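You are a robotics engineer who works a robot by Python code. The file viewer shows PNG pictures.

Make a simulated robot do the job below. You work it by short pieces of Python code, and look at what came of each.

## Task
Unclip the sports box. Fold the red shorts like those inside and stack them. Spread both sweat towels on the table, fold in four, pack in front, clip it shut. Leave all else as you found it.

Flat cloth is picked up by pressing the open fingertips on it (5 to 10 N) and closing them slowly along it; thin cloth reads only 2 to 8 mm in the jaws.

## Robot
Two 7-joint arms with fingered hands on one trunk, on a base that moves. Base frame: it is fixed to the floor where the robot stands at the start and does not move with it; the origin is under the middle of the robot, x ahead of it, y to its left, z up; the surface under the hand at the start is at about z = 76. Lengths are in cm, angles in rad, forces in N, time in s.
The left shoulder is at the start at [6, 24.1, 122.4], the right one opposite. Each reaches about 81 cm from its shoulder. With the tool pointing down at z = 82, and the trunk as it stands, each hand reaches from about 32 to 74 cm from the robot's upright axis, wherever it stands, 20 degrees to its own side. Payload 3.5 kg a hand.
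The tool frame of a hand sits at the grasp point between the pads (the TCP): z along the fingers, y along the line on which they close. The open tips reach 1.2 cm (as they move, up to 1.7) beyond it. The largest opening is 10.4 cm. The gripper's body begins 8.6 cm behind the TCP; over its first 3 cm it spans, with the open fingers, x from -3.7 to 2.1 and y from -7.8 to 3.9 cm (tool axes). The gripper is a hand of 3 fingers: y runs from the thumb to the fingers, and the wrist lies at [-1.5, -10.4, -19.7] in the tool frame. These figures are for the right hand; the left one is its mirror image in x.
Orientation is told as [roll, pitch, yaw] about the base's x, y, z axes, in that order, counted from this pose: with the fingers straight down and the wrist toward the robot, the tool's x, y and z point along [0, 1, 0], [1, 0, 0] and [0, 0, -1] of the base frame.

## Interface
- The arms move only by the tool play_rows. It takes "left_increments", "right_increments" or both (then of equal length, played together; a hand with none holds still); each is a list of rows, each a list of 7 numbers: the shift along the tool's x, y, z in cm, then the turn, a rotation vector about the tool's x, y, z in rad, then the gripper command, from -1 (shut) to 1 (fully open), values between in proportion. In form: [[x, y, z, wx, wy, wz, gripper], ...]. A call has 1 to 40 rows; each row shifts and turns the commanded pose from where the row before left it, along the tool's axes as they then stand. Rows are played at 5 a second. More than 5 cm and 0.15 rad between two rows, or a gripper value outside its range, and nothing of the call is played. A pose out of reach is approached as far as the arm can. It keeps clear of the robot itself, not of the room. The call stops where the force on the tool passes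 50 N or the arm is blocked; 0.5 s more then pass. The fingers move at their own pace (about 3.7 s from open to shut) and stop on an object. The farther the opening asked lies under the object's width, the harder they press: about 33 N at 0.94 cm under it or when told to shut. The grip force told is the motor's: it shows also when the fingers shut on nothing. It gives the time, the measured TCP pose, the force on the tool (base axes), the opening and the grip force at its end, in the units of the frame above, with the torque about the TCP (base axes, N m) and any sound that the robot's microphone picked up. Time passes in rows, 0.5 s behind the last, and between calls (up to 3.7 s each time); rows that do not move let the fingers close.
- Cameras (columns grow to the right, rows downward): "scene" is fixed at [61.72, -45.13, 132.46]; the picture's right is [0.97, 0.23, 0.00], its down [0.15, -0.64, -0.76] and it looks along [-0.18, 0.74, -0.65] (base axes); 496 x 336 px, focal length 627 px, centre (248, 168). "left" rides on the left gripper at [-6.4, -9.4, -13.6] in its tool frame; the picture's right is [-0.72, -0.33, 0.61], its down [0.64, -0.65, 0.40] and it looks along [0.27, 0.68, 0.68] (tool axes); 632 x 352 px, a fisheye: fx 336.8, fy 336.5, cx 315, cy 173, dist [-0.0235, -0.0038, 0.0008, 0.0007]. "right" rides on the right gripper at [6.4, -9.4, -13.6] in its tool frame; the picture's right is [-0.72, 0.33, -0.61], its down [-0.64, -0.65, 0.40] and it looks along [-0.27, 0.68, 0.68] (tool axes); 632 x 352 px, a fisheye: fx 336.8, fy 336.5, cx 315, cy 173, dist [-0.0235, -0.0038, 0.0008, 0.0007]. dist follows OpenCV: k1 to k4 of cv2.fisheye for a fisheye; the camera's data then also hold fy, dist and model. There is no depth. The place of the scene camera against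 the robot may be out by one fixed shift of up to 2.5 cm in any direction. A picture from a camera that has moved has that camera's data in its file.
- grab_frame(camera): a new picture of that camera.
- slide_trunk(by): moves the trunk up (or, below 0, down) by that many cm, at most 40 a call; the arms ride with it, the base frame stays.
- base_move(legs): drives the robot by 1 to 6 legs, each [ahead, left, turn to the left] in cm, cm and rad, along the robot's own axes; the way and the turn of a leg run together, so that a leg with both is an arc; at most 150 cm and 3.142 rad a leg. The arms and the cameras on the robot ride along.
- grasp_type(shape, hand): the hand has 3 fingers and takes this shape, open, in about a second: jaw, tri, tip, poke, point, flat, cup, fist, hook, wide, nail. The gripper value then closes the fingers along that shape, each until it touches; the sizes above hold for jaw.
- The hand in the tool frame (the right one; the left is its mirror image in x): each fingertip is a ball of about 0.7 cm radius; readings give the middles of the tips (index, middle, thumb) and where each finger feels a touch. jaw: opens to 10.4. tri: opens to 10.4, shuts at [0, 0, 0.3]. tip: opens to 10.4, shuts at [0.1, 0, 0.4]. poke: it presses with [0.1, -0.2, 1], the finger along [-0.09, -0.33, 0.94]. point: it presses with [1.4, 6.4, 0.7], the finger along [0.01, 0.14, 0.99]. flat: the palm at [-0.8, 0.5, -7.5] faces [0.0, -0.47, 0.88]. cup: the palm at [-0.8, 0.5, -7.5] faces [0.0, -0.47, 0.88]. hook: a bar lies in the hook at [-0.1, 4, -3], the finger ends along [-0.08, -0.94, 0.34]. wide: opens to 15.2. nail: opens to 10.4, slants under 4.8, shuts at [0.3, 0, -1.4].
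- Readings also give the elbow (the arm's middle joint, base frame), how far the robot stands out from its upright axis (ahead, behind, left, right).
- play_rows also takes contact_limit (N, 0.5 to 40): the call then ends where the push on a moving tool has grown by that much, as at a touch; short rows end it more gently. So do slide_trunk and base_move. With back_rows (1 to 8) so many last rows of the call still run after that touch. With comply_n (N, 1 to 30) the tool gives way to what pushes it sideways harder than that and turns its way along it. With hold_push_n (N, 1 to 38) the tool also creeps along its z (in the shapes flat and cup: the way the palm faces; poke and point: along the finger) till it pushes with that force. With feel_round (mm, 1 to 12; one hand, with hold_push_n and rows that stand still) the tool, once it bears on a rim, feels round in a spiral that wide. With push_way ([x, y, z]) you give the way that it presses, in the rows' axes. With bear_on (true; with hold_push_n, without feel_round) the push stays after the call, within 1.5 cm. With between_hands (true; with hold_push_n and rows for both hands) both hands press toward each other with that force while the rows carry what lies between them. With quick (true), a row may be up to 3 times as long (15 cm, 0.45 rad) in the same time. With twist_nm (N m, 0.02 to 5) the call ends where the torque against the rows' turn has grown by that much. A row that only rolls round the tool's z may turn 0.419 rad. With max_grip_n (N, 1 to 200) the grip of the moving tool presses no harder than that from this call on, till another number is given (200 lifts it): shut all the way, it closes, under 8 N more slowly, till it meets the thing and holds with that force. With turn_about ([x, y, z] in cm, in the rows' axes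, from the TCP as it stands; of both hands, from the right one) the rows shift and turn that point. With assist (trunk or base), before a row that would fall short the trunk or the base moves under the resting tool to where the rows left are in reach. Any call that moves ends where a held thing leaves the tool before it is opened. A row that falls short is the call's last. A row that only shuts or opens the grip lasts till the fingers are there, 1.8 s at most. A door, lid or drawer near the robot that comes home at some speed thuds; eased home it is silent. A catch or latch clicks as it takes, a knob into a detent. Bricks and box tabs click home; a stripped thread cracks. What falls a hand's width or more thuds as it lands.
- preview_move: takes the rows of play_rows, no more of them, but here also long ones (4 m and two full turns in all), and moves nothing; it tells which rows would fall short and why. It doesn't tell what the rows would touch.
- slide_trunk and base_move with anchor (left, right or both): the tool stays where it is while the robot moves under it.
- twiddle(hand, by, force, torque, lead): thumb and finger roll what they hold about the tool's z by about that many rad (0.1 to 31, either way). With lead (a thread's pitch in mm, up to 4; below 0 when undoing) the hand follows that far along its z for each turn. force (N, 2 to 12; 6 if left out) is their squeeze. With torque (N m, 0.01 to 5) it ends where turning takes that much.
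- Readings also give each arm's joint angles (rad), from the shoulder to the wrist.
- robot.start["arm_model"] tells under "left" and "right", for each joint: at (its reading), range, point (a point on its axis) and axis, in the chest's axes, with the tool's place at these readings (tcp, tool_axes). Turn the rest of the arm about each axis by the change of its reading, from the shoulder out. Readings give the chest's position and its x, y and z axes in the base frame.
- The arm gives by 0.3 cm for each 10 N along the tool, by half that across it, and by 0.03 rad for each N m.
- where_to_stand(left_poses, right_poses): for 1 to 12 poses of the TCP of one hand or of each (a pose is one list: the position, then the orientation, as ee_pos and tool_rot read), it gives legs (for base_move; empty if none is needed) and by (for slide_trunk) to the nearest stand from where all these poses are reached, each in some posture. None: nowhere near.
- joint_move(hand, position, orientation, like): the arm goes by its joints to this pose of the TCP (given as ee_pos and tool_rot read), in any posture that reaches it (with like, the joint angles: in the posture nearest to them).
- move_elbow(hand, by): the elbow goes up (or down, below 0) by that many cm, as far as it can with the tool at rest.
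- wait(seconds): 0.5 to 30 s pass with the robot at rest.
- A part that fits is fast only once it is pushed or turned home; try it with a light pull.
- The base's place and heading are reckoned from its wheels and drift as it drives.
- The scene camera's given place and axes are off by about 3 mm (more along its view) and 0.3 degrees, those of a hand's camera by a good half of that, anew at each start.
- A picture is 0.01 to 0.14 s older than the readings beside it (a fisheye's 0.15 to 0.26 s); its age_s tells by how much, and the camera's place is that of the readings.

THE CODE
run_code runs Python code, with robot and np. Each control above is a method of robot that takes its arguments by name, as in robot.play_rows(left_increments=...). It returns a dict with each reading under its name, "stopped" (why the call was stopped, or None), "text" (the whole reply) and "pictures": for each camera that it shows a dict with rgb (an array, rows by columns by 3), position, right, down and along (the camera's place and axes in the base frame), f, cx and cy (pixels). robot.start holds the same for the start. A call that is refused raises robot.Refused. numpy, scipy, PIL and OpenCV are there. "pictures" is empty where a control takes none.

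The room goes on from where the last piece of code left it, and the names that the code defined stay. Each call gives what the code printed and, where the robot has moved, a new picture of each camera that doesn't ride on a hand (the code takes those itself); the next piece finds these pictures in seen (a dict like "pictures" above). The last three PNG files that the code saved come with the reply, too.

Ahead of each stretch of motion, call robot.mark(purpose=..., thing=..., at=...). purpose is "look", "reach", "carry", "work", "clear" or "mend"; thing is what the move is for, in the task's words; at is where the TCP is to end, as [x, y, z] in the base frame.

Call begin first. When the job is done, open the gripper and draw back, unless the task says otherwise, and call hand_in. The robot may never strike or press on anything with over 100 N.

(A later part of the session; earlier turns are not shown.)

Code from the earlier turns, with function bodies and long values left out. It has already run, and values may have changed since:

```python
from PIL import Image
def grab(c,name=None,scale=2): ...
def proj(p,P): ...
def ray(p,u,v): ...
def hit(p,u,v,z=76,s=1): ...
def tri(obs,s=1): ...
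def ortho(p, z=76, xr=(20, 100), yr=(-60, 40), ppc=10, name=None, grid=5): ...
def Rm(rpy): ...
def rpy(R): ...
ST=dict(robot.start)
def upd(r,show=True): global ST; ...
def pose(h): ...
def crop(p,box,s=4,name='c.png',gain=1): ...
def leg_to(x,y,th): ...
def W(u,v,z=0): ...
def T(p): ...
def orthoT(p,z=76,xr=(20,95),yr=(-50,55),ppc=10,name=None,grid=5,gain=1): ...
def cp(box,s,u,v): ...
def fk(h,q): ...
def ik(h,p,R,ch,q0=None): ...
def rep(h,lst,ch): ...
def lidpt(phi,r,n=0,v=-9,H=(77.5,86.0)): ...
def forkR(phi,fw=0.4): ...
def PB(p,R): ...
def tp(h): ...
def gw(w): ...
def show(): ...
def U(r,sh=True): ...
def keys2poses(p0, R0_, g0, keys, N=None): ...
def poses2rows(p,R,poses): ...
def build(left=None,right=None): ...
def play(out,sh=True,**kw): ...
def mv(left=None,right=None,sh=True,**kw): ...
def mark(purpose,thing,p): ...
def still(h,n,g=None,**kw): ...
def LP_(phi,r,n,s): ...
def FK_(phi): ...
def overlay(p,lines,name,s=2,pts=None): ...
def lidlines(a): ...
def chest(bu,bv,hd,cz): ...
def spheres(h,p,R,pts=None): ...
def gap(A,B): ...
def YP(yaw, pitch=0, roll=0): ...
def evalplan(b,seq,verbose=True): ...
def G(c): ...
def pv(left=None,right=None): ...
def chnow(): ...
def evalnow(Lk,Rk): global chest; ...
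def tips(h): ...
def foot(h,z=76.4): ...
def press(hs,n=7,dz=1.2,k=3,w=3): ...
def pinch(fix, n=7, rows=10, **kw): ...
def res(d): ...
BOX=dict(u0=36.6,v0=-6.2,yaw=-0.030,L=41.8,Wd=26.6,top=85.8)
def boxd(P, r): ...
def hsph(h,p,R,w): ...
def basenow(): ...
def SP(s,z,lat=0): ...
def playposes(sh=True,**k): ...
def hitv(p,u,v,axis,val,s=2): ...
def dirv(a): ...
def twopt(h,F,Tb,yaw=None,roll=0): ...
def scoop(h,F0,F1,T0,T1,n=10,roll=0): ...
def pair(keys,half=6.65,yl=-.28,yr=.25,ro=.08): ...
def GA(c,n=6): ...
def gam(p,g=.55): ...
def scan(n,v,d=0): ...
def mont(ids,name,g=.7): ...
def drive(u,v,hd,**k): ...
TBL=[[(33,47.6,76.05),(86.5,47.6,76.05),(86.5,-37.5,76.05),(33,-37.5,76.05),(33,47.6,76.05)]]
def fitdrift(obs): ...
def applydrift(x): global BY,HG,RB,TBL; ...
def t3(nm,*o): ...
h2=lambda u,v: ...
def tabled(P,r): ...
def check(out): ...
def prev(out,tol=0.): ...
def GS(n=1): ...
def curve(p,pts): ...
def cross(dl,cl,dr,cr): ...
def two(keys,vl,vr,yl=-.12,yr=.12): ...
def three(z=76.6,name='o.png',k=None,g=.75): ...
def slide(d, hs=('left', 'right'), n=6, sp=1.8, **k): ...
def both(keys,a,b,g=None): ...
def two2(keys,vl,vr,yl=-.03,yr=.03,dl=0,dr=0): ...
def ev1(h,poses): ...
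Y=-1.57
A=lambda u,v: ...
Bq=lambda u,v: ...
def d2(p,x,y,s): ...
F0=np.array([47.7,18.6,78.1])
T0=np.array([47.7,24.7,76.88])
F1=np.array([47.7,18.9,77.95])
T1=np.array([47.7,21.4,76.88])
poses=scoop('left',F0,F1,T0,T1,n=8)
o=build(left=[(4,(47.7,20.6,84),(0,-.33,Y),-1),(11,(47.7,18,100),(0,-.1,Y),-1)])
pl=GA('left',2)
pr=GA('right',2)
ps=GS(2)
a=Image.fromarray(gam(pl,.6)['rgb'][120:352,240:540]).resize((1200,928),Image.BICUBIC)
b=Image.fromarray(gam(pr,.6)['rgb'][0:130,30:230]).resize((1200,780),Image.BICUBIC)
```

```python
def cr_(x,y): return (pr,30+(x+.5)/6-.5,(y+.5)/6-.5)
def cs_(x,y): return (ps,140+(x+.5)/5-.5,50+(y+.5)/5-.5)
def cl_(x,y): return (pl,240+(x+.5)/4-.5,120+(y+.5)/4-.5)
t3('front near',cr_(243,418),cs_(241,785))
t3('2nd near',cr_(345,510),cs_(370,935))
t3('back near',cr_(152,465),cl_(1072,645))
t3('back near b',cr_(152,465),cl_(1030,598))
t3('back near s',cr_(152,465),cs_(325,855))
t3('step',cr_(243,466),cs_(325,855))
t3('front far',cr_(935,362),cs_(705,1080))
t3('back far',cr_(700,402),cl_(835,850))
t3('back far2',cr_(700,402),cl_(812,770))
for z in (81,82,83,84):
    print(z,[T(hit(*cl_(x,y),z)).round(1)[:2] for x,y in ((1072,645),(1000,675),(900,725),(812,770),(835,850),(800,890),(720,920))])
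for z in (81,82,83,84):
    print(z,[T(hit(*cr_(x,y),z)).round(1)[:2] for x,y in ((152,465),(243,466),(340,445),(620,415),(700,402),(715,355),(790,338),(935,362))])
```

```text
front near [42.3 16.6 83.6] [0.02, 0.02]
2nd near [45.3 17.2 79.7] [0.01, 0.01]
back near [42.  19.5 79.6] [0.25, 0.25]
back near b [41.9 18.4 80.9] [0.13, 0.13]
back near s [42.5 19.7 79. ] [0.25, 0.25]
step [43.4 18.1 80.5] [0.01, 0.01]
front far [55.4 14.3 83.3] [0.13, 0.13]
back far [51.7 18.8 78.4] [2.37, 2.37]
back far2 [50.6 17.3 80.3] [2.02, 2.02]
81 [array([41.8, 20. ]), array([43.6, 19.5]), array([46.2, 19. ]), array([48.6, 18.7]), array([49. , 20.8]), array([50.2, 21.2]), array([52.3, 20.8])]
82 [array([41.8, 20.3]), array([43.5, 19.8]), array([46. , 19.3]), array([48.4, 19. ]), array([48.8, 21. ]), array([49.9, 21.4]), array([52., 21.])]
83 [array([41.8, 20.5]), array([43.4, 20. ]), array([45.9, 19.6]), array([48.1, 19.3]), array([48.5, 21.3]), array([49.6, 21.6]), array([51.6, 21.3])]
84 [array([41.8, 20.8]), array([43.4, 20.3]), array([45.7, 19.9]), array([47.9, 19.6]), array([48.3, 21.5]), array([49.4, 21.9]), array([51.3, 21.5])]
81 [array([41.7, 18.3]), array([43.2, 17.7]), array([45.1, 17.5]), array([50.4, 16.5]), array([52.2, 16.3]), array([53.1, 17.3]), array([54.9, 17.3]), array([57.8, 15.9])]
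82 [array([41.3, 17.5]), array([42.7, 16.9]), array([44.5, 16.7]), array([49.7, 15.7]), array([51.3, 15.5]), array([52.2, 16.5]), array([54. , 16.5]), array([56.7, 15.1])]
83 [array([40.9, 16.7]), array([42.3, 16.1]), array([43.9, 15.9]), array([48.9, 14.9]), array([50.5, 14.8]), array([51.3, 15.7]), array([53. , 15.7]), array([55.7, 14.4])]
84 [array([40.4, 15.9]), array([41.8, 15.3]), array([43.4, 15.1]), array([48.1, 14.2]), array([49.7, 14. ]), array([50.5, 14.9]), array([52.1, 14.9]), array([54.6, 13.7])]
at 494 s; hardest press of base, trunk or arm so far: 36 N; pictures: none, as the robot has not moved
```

```python
for pit in (0,.15,.3,.45):
    for v in (-9.5,-10.5,-11.5,-12.5):
        print(pit,v,[round(float(np.min(boxd(*hsph('left',np.array([46,v,80.0]),Rm([0,pit,Y]),w)))),1) for w in (1,3.4)],end=' | ')
    print()
Rr_=((35,-44,102),Rm([0,-.1,.1]))
seq=[('a',((46,-13,108),Rm([0,-.1,Y])),Rr_),('b',((46,-27,105),Rm([0,0,Y])),Rr_),('c',((46,-30.5,98),Rm([0,0,Y])),Rr_),('d',((46,-20,91),Rm([0,0,Y])),Rr_),('e',((46,-11,80),Rm([0,.2,Y])),Rr_)]
for b in ((3,-2,-.42,125),(3,-18,0,125)):
    print(b);evalplan(b,seq)
```

```text
0 -9.5 [-1.0, -1.4] | 0 -10.5 [0.0, -0.4] | 0 -11.5 [1.0, 0.6] | 0 -12.5 [2.0, 1.6] | 
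0.15 -9.5 [0.1, -0.3] | 0.15 -10.5 [1.0, 0.6] | 0.15 -11.5 [2.0, 1.6] | 0.15 -12.5 [3.0, 2.6] | 
0.3 -9.5 [1.1, 0.8] | 0.3 -10.5 [2.1, 1.7] | 0.3 -11.5 [3.0, 2.7] | 0.3 -12.5 [4.0, 3.6] | 
0.45 -9.5 [2.2, 1.3] | 0.45 -10.5 [3.1, 2.3] | 0.45 -11.5 [4.1, 3.3] | 0.45 -12.5 [5.1, 4.3] | 
(3, -2, -0.42, 125)
   a err 0.0 0.0 d 35 32 gap 27.4 elL [ 46.  25. 115.] elR [ -3. -56. 124.] [ 1.2  0.7 -0.9  2.1  1.4 -1.3  0. ] [ 1.6  1.3 -1.6  2.2  1.1 -0.8  0.5]
   b err 0.0 0.0 d 45 32 gap 14.4 elL [ 46.  10. 116.] elR [ -3. -56. 124.] [ 1.3  0.2 -1.1  1.6  1.2 -1.3  0. ] [ 1.6  1.3 -1.6  2.2  1.1 -0.8  0.5]
   c err 0.0 0.0 d 49 32 gap 11.7 elL [ 44.   7. 113.] elR [ -3. -56. 124.] [ 1.2  0.1 -1.2  1.4  1.1 -1.1 -0. ] [ 1.6  1.3 -1.6  2.2  1.1 -0.8  0.5]
   d err 0.0 0.0 d 43 32 gap 21.6 elL [ 44.  18. 109.] elR [ -3. -56. 124.] [ 1.   0.5 -1.2  1.7  1.1 -1.  -0.1] [ 1.6  1.3 -1.6  2.2  1.1 -0.8  0.5]
   e err 0.0 0.0 d 44 32 gap 31.5 elL [ 42.  22. 107.] elR [ -3. -56. 124.] [ 0.9  0.6 -1.3  1.6  1.  -1.  -0.1] [ 1.6  1.3 -1.6  2.2  1.1 -0.8  0.5]
(3, -18, 0, 125)
   a err 0.0 7.1 d 40 24 gap 27.4 elL [ 33.  21. 116.] elR [ 13. -72. 124.] [ 1.3  0.6 -1.   1.8  1.6 -1.3 -0.4] [ 1.6  1.5 -1.7  2.5  0.9 -1.   1. ]
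   b err 0.0 7.1 d 45 24 gap 14.4 elL [ 38.   8. 117.] elR [ 13. -72. 124.] [ 1.4  0.2 -1.2  1.6  1.4 -1.3 -0.3] [ 1.6  1.5 -1.7  2.5  0.9 -1.   1. ]
   c err 0.0 7.1 d 47 24 gap 11.7 elL [ 37.   5. 113.] elR [ 13. -72. 124.] [ 1.3  0.1 -1.3  1.4  1.3 -1.2 -0.3] [ 1.6  1.5 -1.7  2.5  0.9 -1.   1. ]
   d err 0.0 7.1 d 44 24 gap 21.6 elL [ 33.  15. 110.] elR [ 13. -72. 124.] [ 1.1  0.4 -1.3  1.6  1.3 -1.1 -0.5] [ 1.6  1.5 -1.7  2.5  0.9 -1.   1. ]
   e err 0.0 7.1 d 47 24 gap 31.5 elL [ 31.  17. 108.] elR [ 13. -72. 124.] [ 1.   0.5 -1.4  1.5  1.3 -1.  -0.7] [ 1.6  1.5 -1.7  2.5  0.9 -1.   1. ]
at 494 s; hardest press of base, trunk or arm so far: 36 N; pictures: none, as the robot has not moved
```

```python
mark('carry','green sweat towel',(46,-13,108.5))
o=build(left=[(8,(47.3,17.5,108.5),(0,-.08,-1.15),-1)],right=[(8,(56,-15.5,100),(0,-.15,.74),None)])
if prev(o):
    r=play(o)
    r=drive(3,-2,-.42)
    print(tp('left')[0],rpy(tp('left')[1]),tp('right')[0],rpy(tp('right')[1]))
pl=GA('left',2);pr=GA('right',3);ps=GS(3)
Image.fromarray(np.vstack([gam(pl,.75)['rgb'],gam(pr,.75)['rgb']])).resize((1264,1408),Image.LANCZOS).save('h.png')
```

```text
CHECK left box 25.8 (row 0 part 0) table 26.4 (row 0 part 5); right box 7.2 (row 0 part 2) table 19.9 (row 0 part 5);  hands 20.0 (row 0)
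PREVIEW 8 every row is in reach
t 495.8 stopped: None
  left [ 47.28  17.52 108.42] [ 0.   -0.08 -1.15] F [ 0.1 -0.8 -0.7] w 0.96 gf 14.8
  right [ 56.1  -15.52 100.01] [ 0.   -0.15  0.74] F [ 0.2  0.5 -0.2] w 5.0 gf 0.1
  | left joints allow a turn about the tool's z of: [2.967, -2.793]
  | right joints allow a turn about the tool's z of: [0.0, -2.618]
  | hardest press of base, trunk or arm so far: 36 N
  | stops so far: 1
t 498.0 stopped: None
  left [ 45.84 -13.59 108.41] [ 0.   -0.08 -1.58] F [-0.2 -0.1  0.1] w 0.96 gf 15.0
  right [ 40.32 -47.34  99.97] [ 0.   -0.15  0.32] F [1.  0.1 0.2] w 5.0 gf 0.1
  | hardest press of base, trunk or arm so far: 36 N
  | stops so far: 1
base [ 2.9  -1.77 -0.42]
[ 45.84399881 -13.58896143 108.41      ] [ 0.002 -0.082 -1.577] [ 40.3193475  -47.33889962  99.97      ] [ 0.003 -0.148  0.324]
at 501 s; hardest press of base, trunk or arm so far: 36 N; pictures: scene, h.png
```

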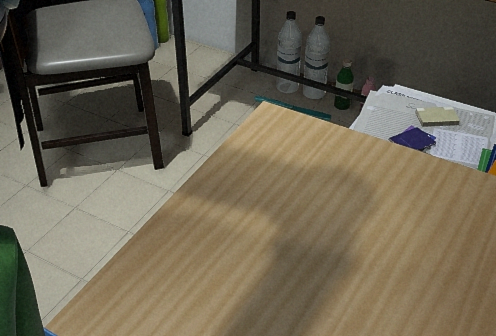

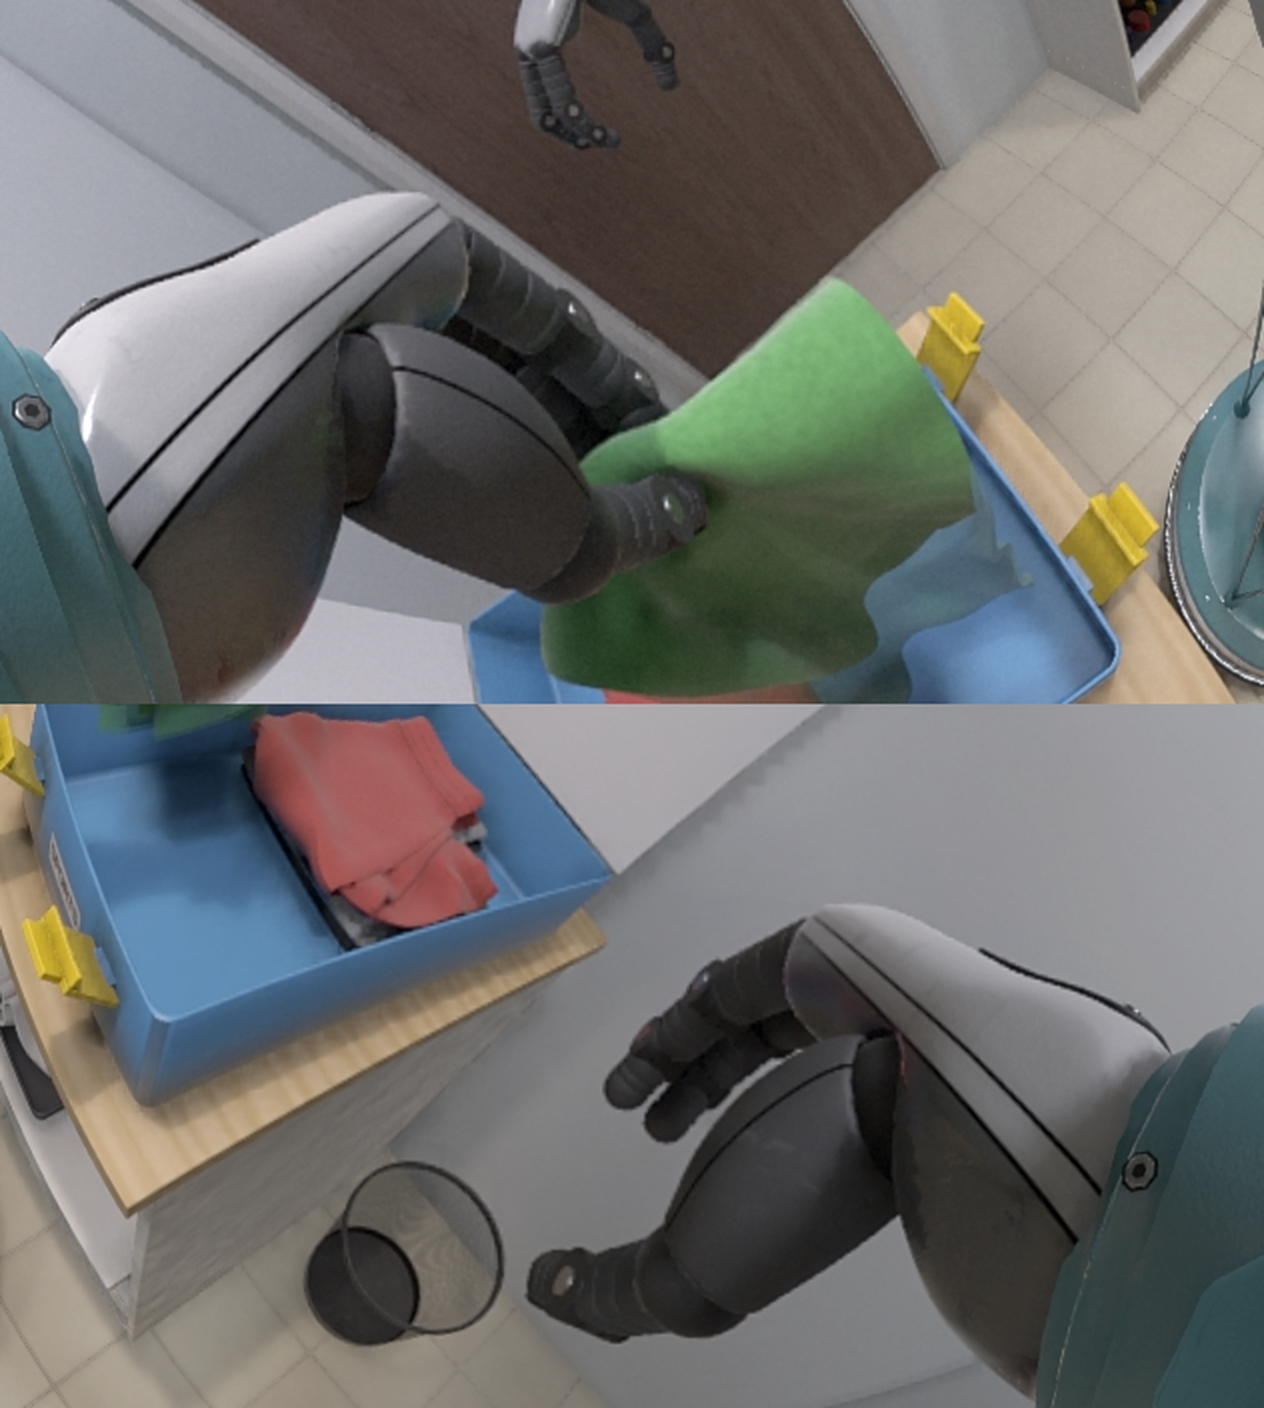

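```python
print(TBL)
pl=GA('left',2);pr=GA('right',4)
k=dict(xr=(28,88),yr=(-42,3),ppc=14)
a=orthoT(gam(pl,.75),85.8,**k);b=orthoT(gam(pr,.75),85.8,**k)
Image.fromarray(np.hstack([a,b])).save('o.png')
a=orthoT(gam(pl,.75),76.05,**k);b=orthoT(gam(pr,.75),76.05,**k)
Image.fromarray(np.hstack([a,b])).save('s.png')
```

```text
[[array([33.74575066, 49.01521157, 76.05      ]), array([87.24196673, 49.65150237, 76.05      ]), array([ 88.25408536, -35.44247871,  76.05      ]), array([ 34.75786929, -36.07876951,  76.05      ]), array([33.74575066, 49.01521157, 76.05      ])]]
at 502 s; hardest press of base, trunk or arm so far: 36 N; pictures: o.png, s.png
```

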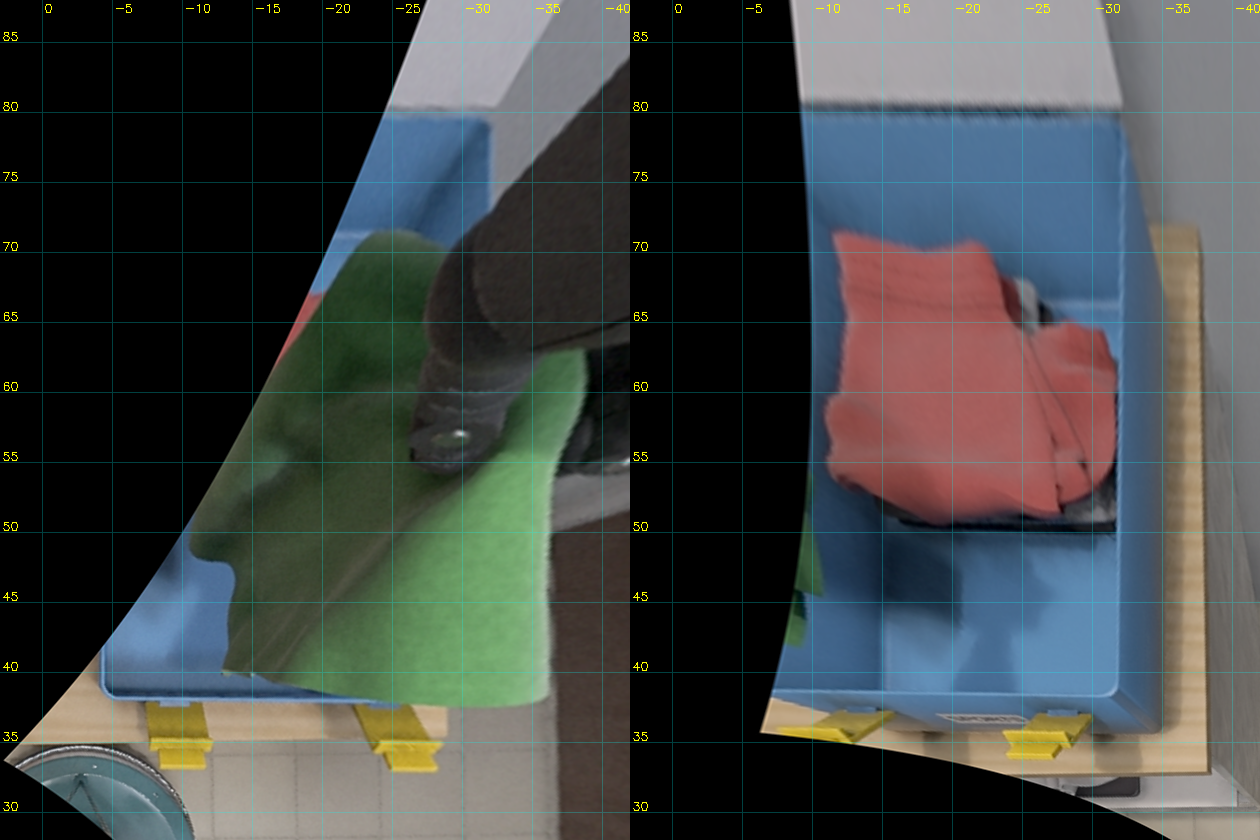

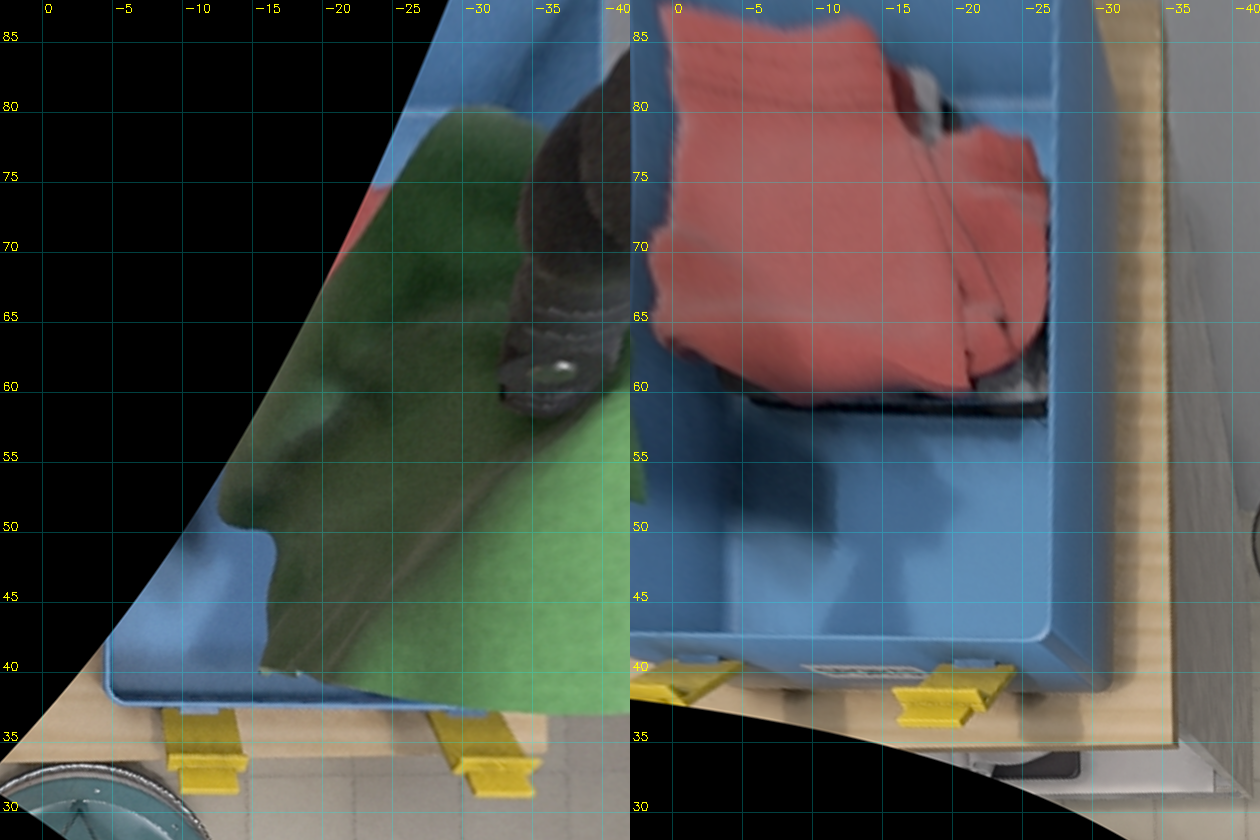

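```python
BOX.update(u0=38.1,v0=-4.5,yaw=-0.003,Wd=27.1)
mark('carry','green sweat towel',(47,-10.4,79.6))
o=build(left=[(7,(47,-25.5,106.5),(0,-.08,Y),-1),(11,(47,-28.3,101.5),(0,-.08,Y),-1),(14,(47,-29.6,98.2),(0,-.08,Y),-1)])
if prev(o): r=play(o)
pl=GA('left',1);pr=GA('right',1)
Image.fromarray(np.vstack([gam(pl,.75)['rgb'],gam(pr,.75)['rgb']])).resize((1264,1408),Image.LANCZOS).save('h.png')
```

```text
CHECK left box 11.4 (row 13 part 0) table 23.7 (row 13 part 5);  hands 12.6 (row 13)
PREVIEW 14 every row is in reach
t 505.7 stopped: None
  left [ 46.97 -29.66  98.21] [-0.   -0.08 -1.57] F [-0.4 -0.4  0.6] w 0.96 gf 15.1
  right [ 40.32 -47.35  99.99] [ 0.   -0.15  0.32] F [ 0.9 -0.   0.1] w 5.0 gf 0.0
  | left joints allow a turn about the tool's z of: [1.047, -2.269]
  | hardest press of base, trunk or arm so far: 36 N
  | stops so far: 1
at 507 s; hardest press of base, trunk or arm so far: 36 N; pictures: scene, h.png
```

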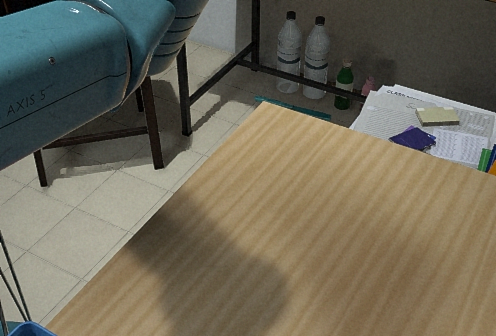

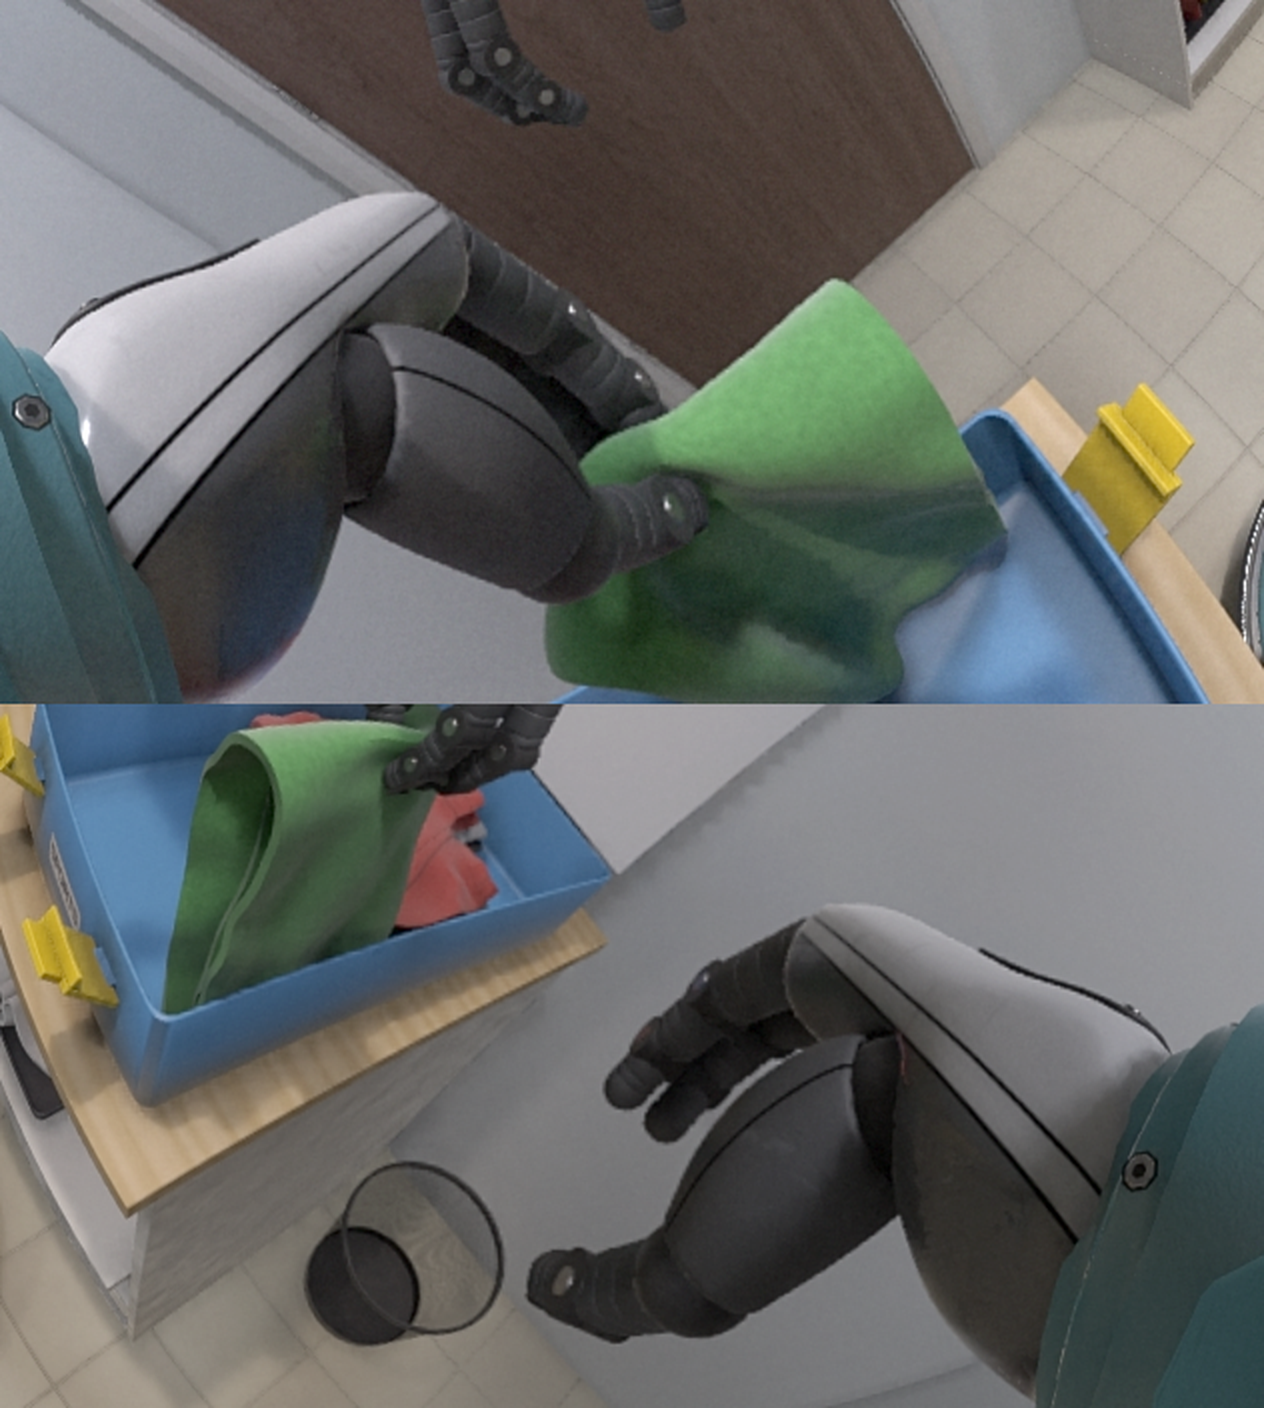

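```python
o=build(left=[(2,(47,-29.2,97.0),(0,-.1,Y),-1),(5,(47,-25.8,95.2),(0,-.15,Y),-1),(9,(47,-20.8,92.0),(0,-.15,Y),-1),(13,(47,-15.6,87.2),(0,-.02,Y),-1),(17,(47,-12.0,82.6),(0,.18,Y),-1),(20,(47,-10.6,80.0),(0,.28,Y),-1)])
if prev(o): r=play(o)
pl=GA('left',3);pr=GA('right',3)
Image.fromarray(np.vstack([gam(pl,.75)['rgb'],gam(pr,.75)['rgb']])).resize((1264,1408),Image.LANCZOS).save('h.png')
Image.fromarray(gam(pr,.75)['rgb'][0:180,10:220]).resize((1260,1080),Image.BICUBIC).save('s.png')
```

```text
CHECK left box 2.5 (row 19 part 8) table 5.2 (row 19 part 3);  hands 12.7 (row 0)
PREVIEW 20 every row is in reach
t 511.4 stopped: None
  left [ 47.04 -10.63  80.  ] [ 0.    0.28 -1.57] F [ 0.8 -0.5  0.6] w 0.85 gf 15.1
  right [ 40.32 -47.36  99.98] [ 0.   -0.15  0.32] F [ 1.3 -0.1  0.3] w 5.0 gf 0.1
  | left joints allow a turn about the tool's z of: [1.396, -2.269]
  | hardest press of base, trunk or arm so far: 36 N
  | stops so far: 1
at 511 s; hardest press of base, trunk or arm so far: 36 N; pictures: scene, h.png, s.png
```

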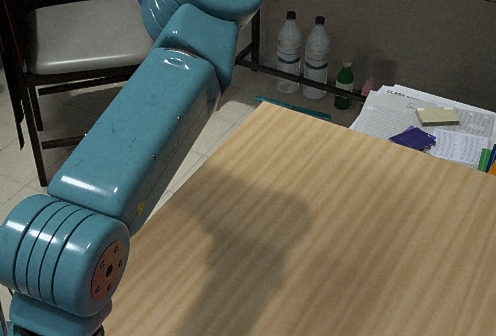

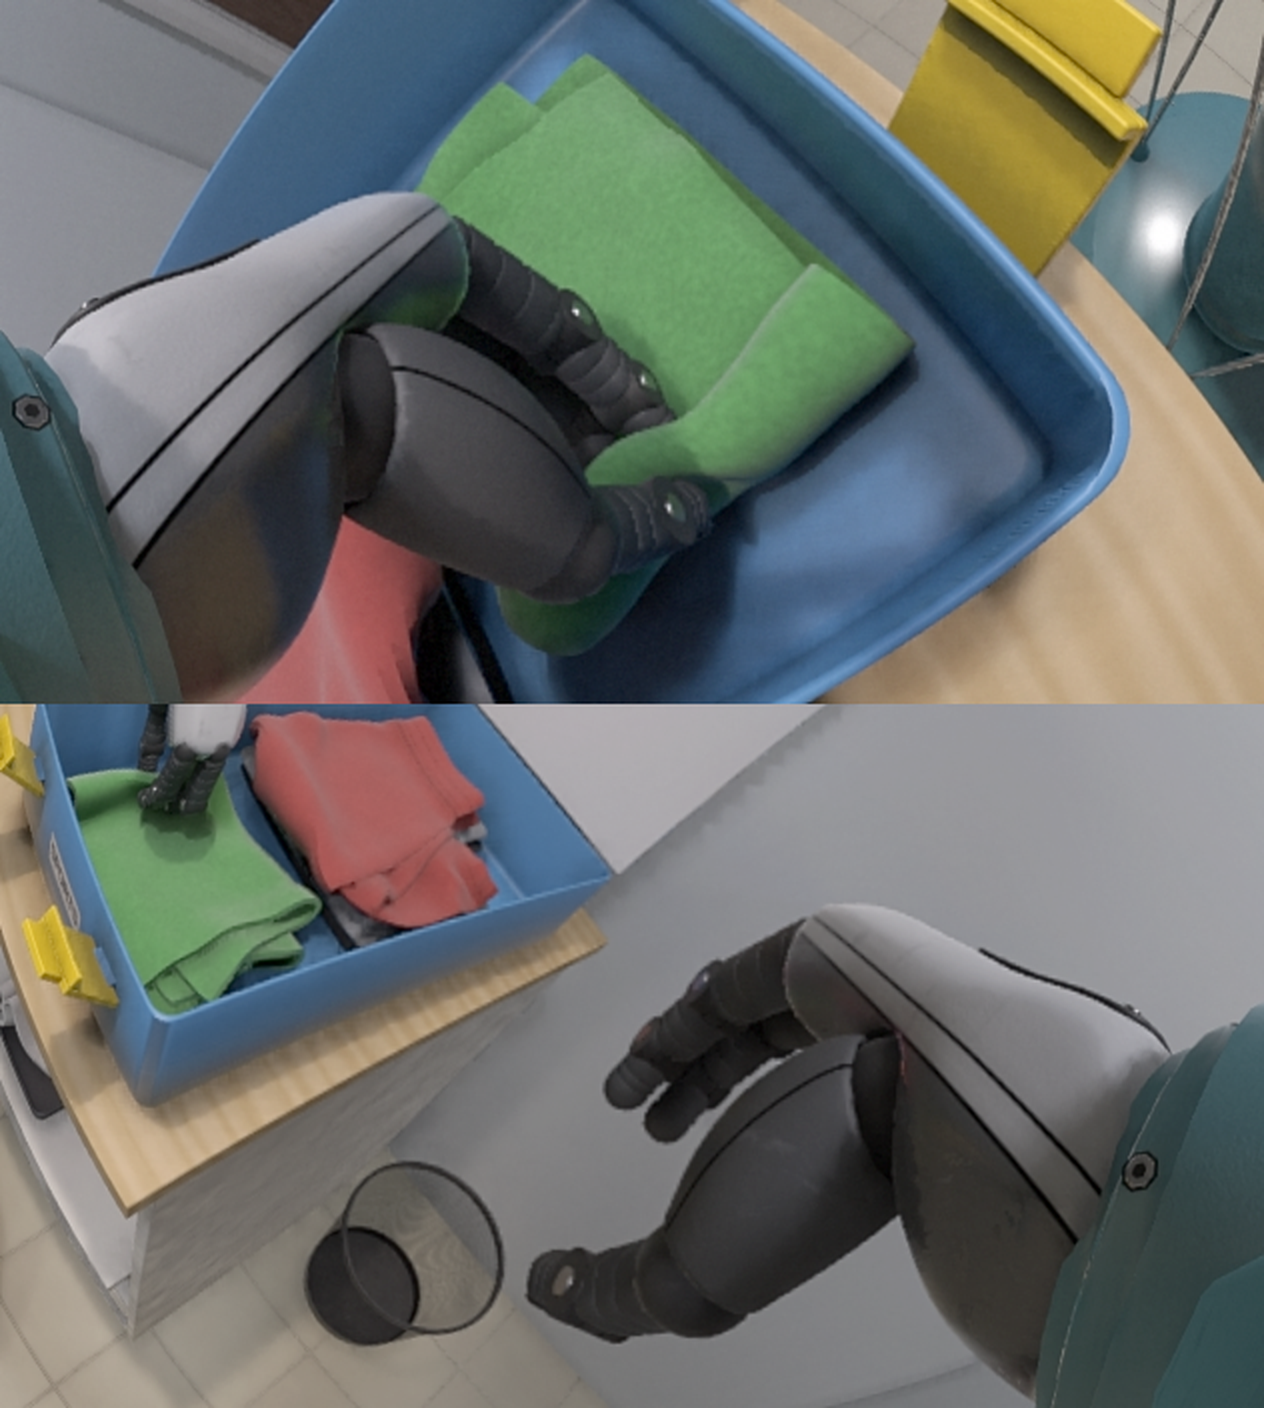

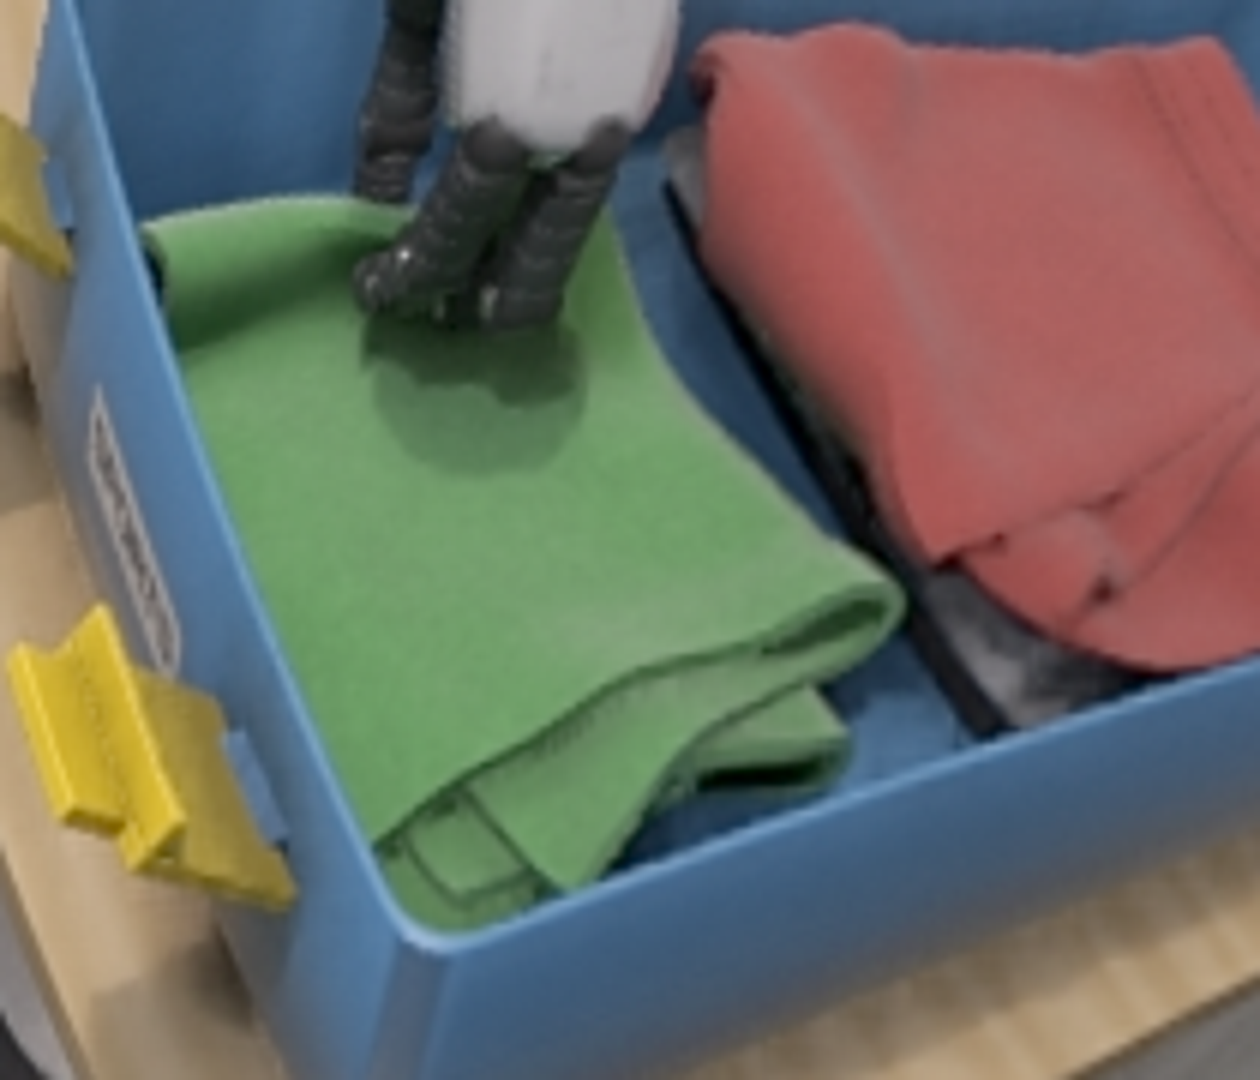

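```python
mark('clear','green sweat towel',(46,-12,93))
o=build(left=[(2,(47,-10.0,79.6),(0,.28,Y),gw(2.2)),(5,(47,-10.0,79.7),(0,.26,Y),gw(3.6)),(8,(47,-10.3,83.5),(0,.22,Y),gw(3.6)),(13,(46,-11.5,92),(0,.05,-1.45),gw(3.6))])
if prev(o): r=play(o)
pl=GA('left',3);pr=GA('right',3)
Image.fromarray(np.vstack([gam(pl,.75)['rgb'],gam(pr,.75)['rgb']])).resize((1264,1408),Image.LANCZOS).save('h.png')
Image.fromarray(gam(pr,.75)['rgb'][0:180,10:220]).resize((1260,1080),Image.BICUBIC).save('s.png')
k=dict(xr=(33,63),yr=(-35,-2),ppc=20)
Image.fromarray(np.hstack([orthoT(gam(pl,.75),78.8,**k),orthoT(gam(pr,.75),78.8,**k)])).save('o.png')
```

```text
CHECK left box 1.3 (row 4 part 8) table 4.6 (row 3 part 3);  hands 29.2 (row 12)
PREVIEW 13 every row is in reach
t 514.4 stopped: None
  left [ 46.03 -11.37  92.02] [ 0.    0.05 -1.45] F [-0.2 -0.2 -1.1] w 3.66 gf 0.0
  right [ 40.31 -47.34  99.99] [ 0.   -0.15  0.32] F [ 1.5 -0.2  0.3] w 5.0 gf 0.0
  | left joints allow a turn about the tool's z of: [3.142, -1.396]
  | hardest press of base, trunk or arm so far: 36 N
  | stops so far: 1
at 514 s; hardest press of base, trunk or arm so far: 36 N; pictures: scene, h.png, s.png, o.png
```

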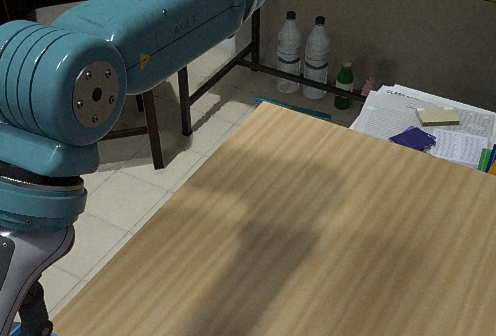

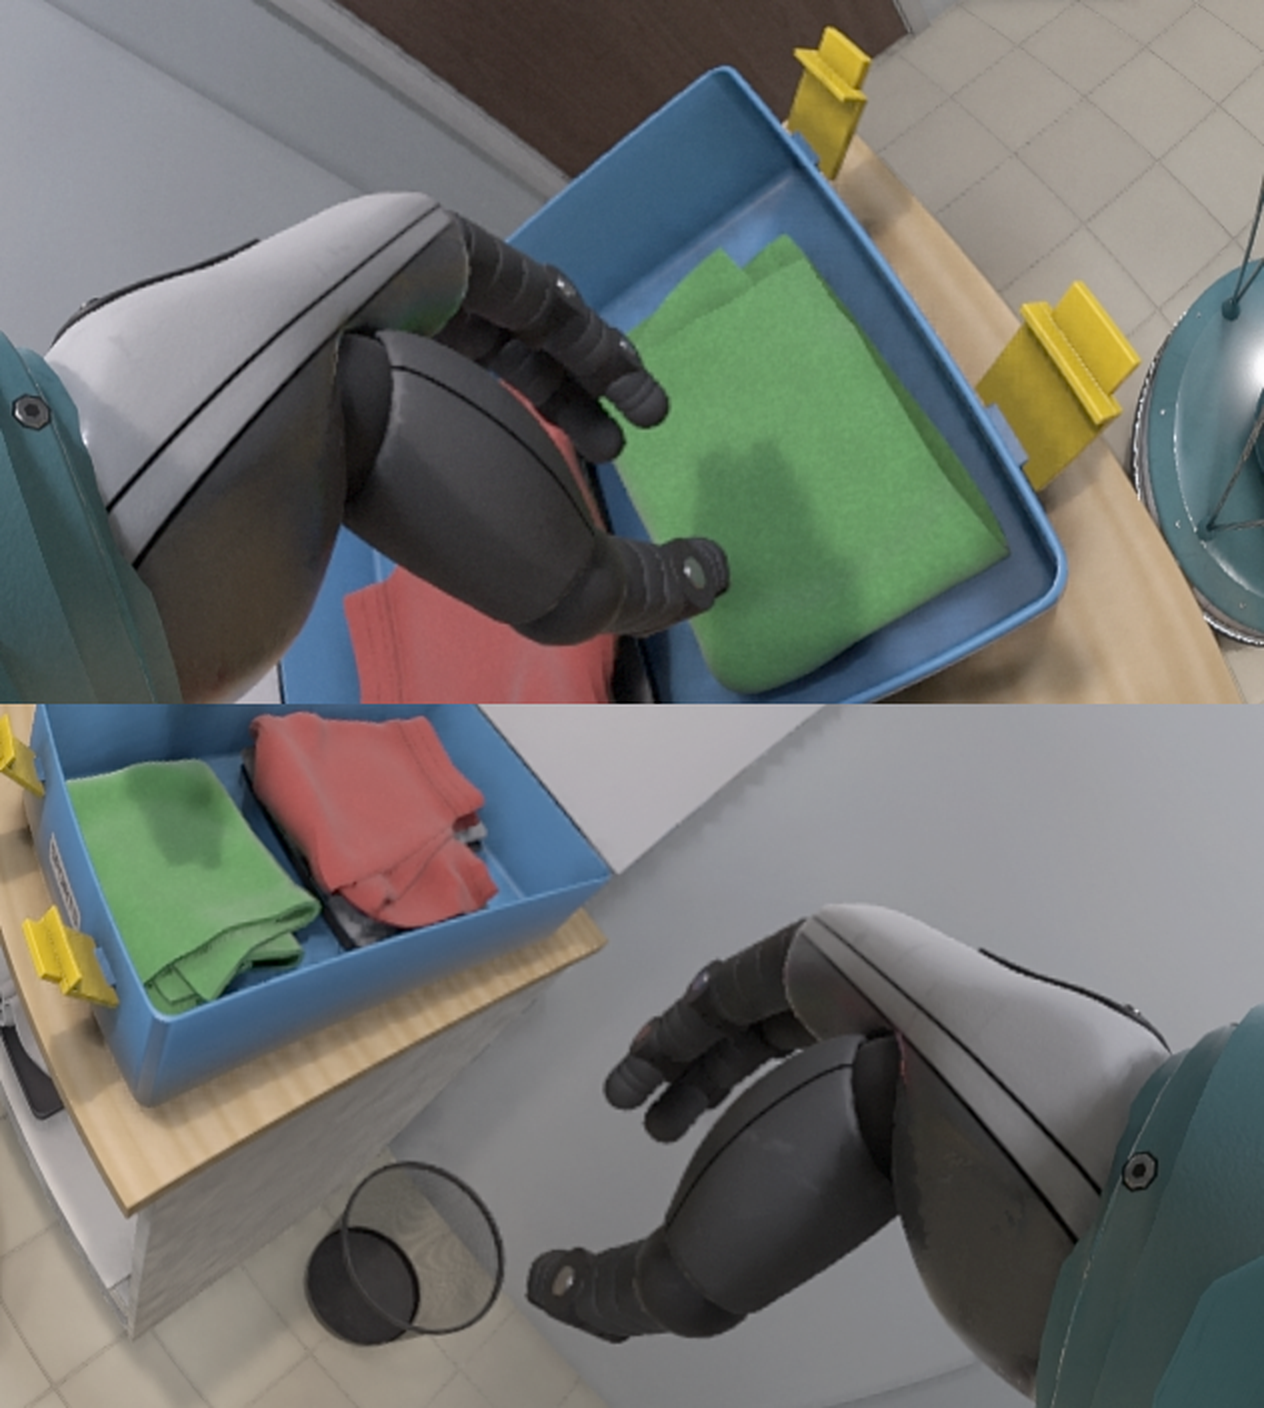

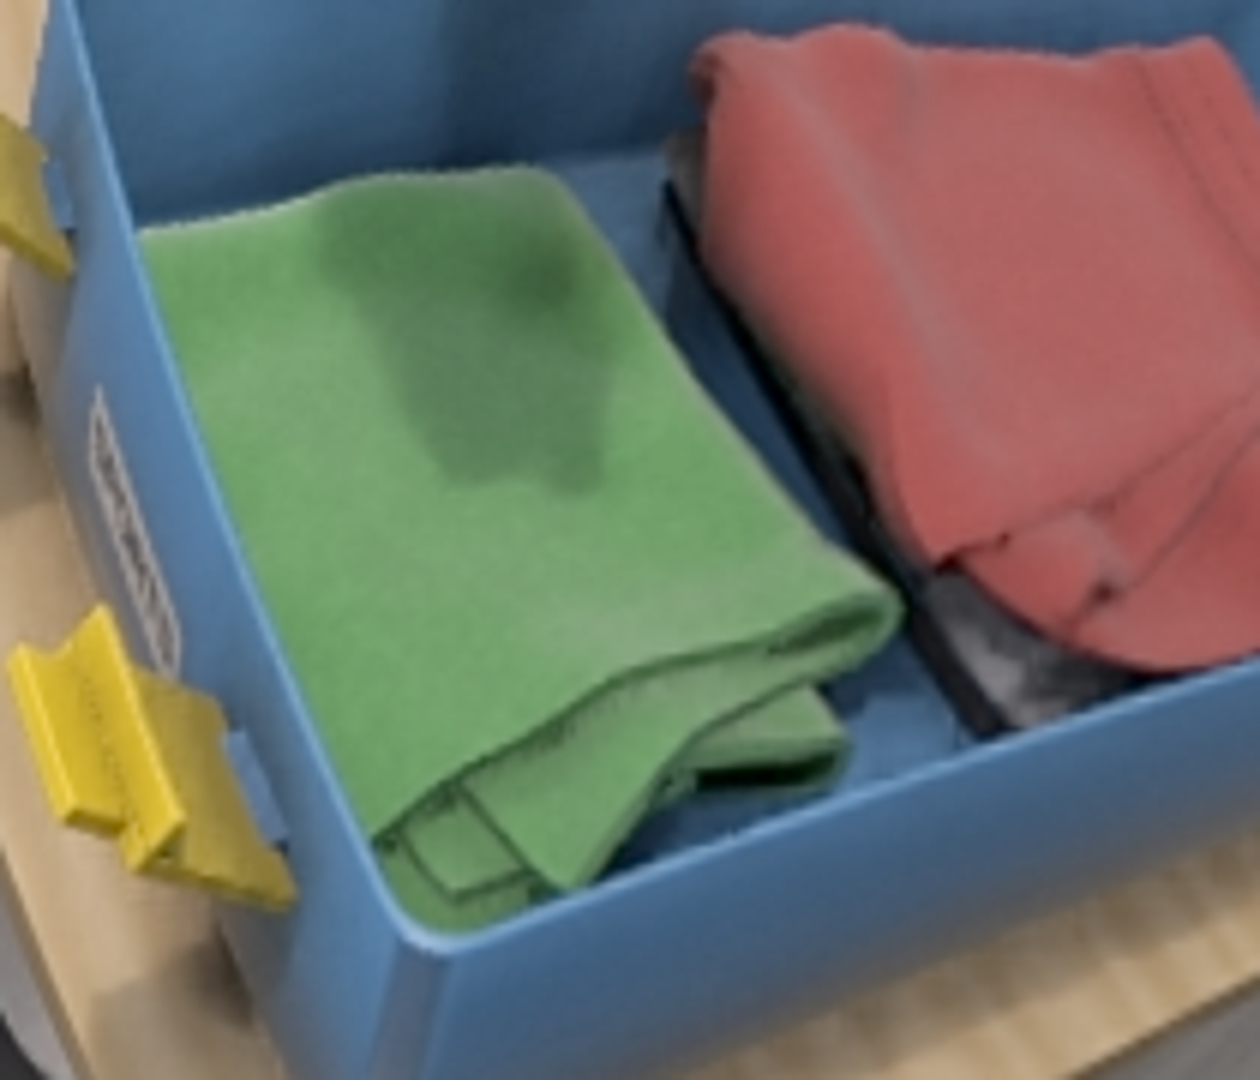

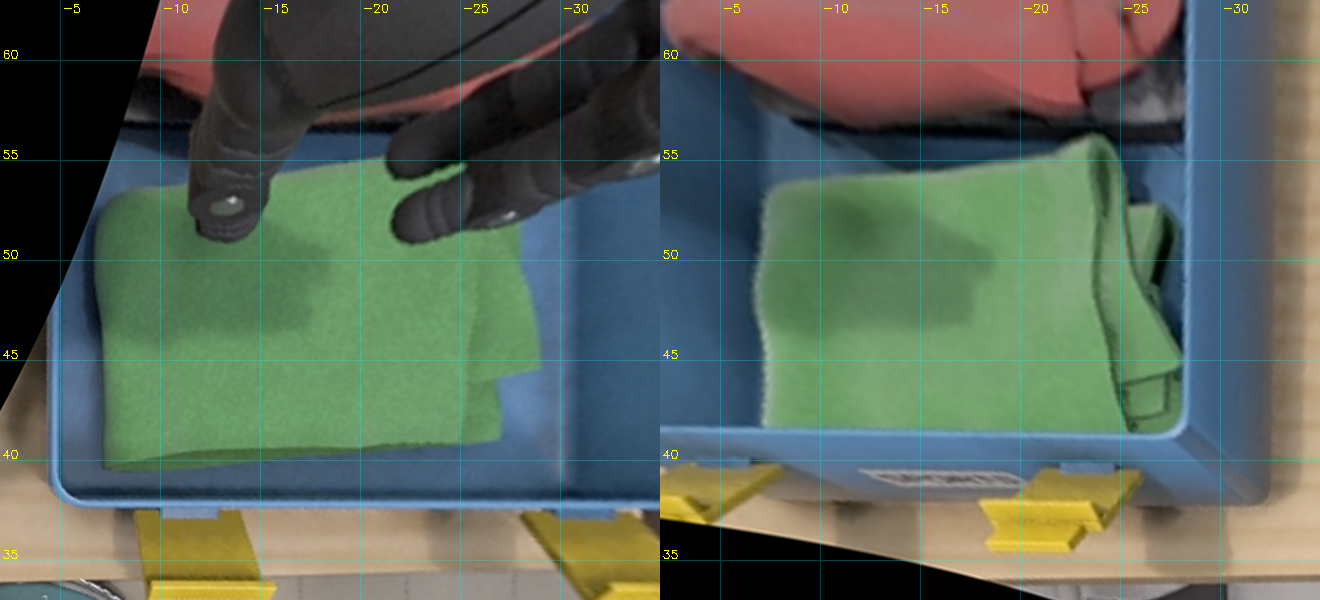

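```python
mark('reach','white sweat towel',(24,8,55))
r=drive(-16,-2,0)
print(tp('left')[0],rpy(tp('left')[1]),tp('right')[0],rpy(tp('right')[1]),ST['chest position'])
o=build(left=[(10,(24.5,10,78),(0,-.25,-.2),gw(4))],right=[(4,(27,-23,93),(0,-.2,.5),gw(4)),(10,(24.5,-15,78),(0,-.25,.2),gw(4))])
ok=prev(o)
```

```text
t 516.4 stopped: None
  left [27.03  6.92 92.02] [ 0.    0.05 -1.03] F [0.  0.  0.4] w 3.66 gf 0.1
  right [ 36.39 -28.25 100.04] [ 0.   -0.15  0.74] F [ 0.3  0.3 -0.2] w 5.0 gf 0.1
  | hardest press of base, trunk or arm so far: 36 N
  | stops so far: 1
base [-16.64  -2.06  -0.  ]
[27.0333754   6.92196607 92.02      ] [ 0.002  0.051 -1.034] [ 36.39461803 -28.25410728 100.04      ] [ 0.002 -0.148  0.741] [-13.21, 1.51, 124.93]
CHECK left box 12.9 (row 0 part 0) table 7.3 (row 9 part 4); right box 5.0 (row 5 part 1) table 7.3 (row 9 part 4);  hands 13.2 (row 9)
PREVIEW 10 every row is in reach
at 516 s; hardest press of base, trunk or arm so far: 36 N; pictures: scene
```

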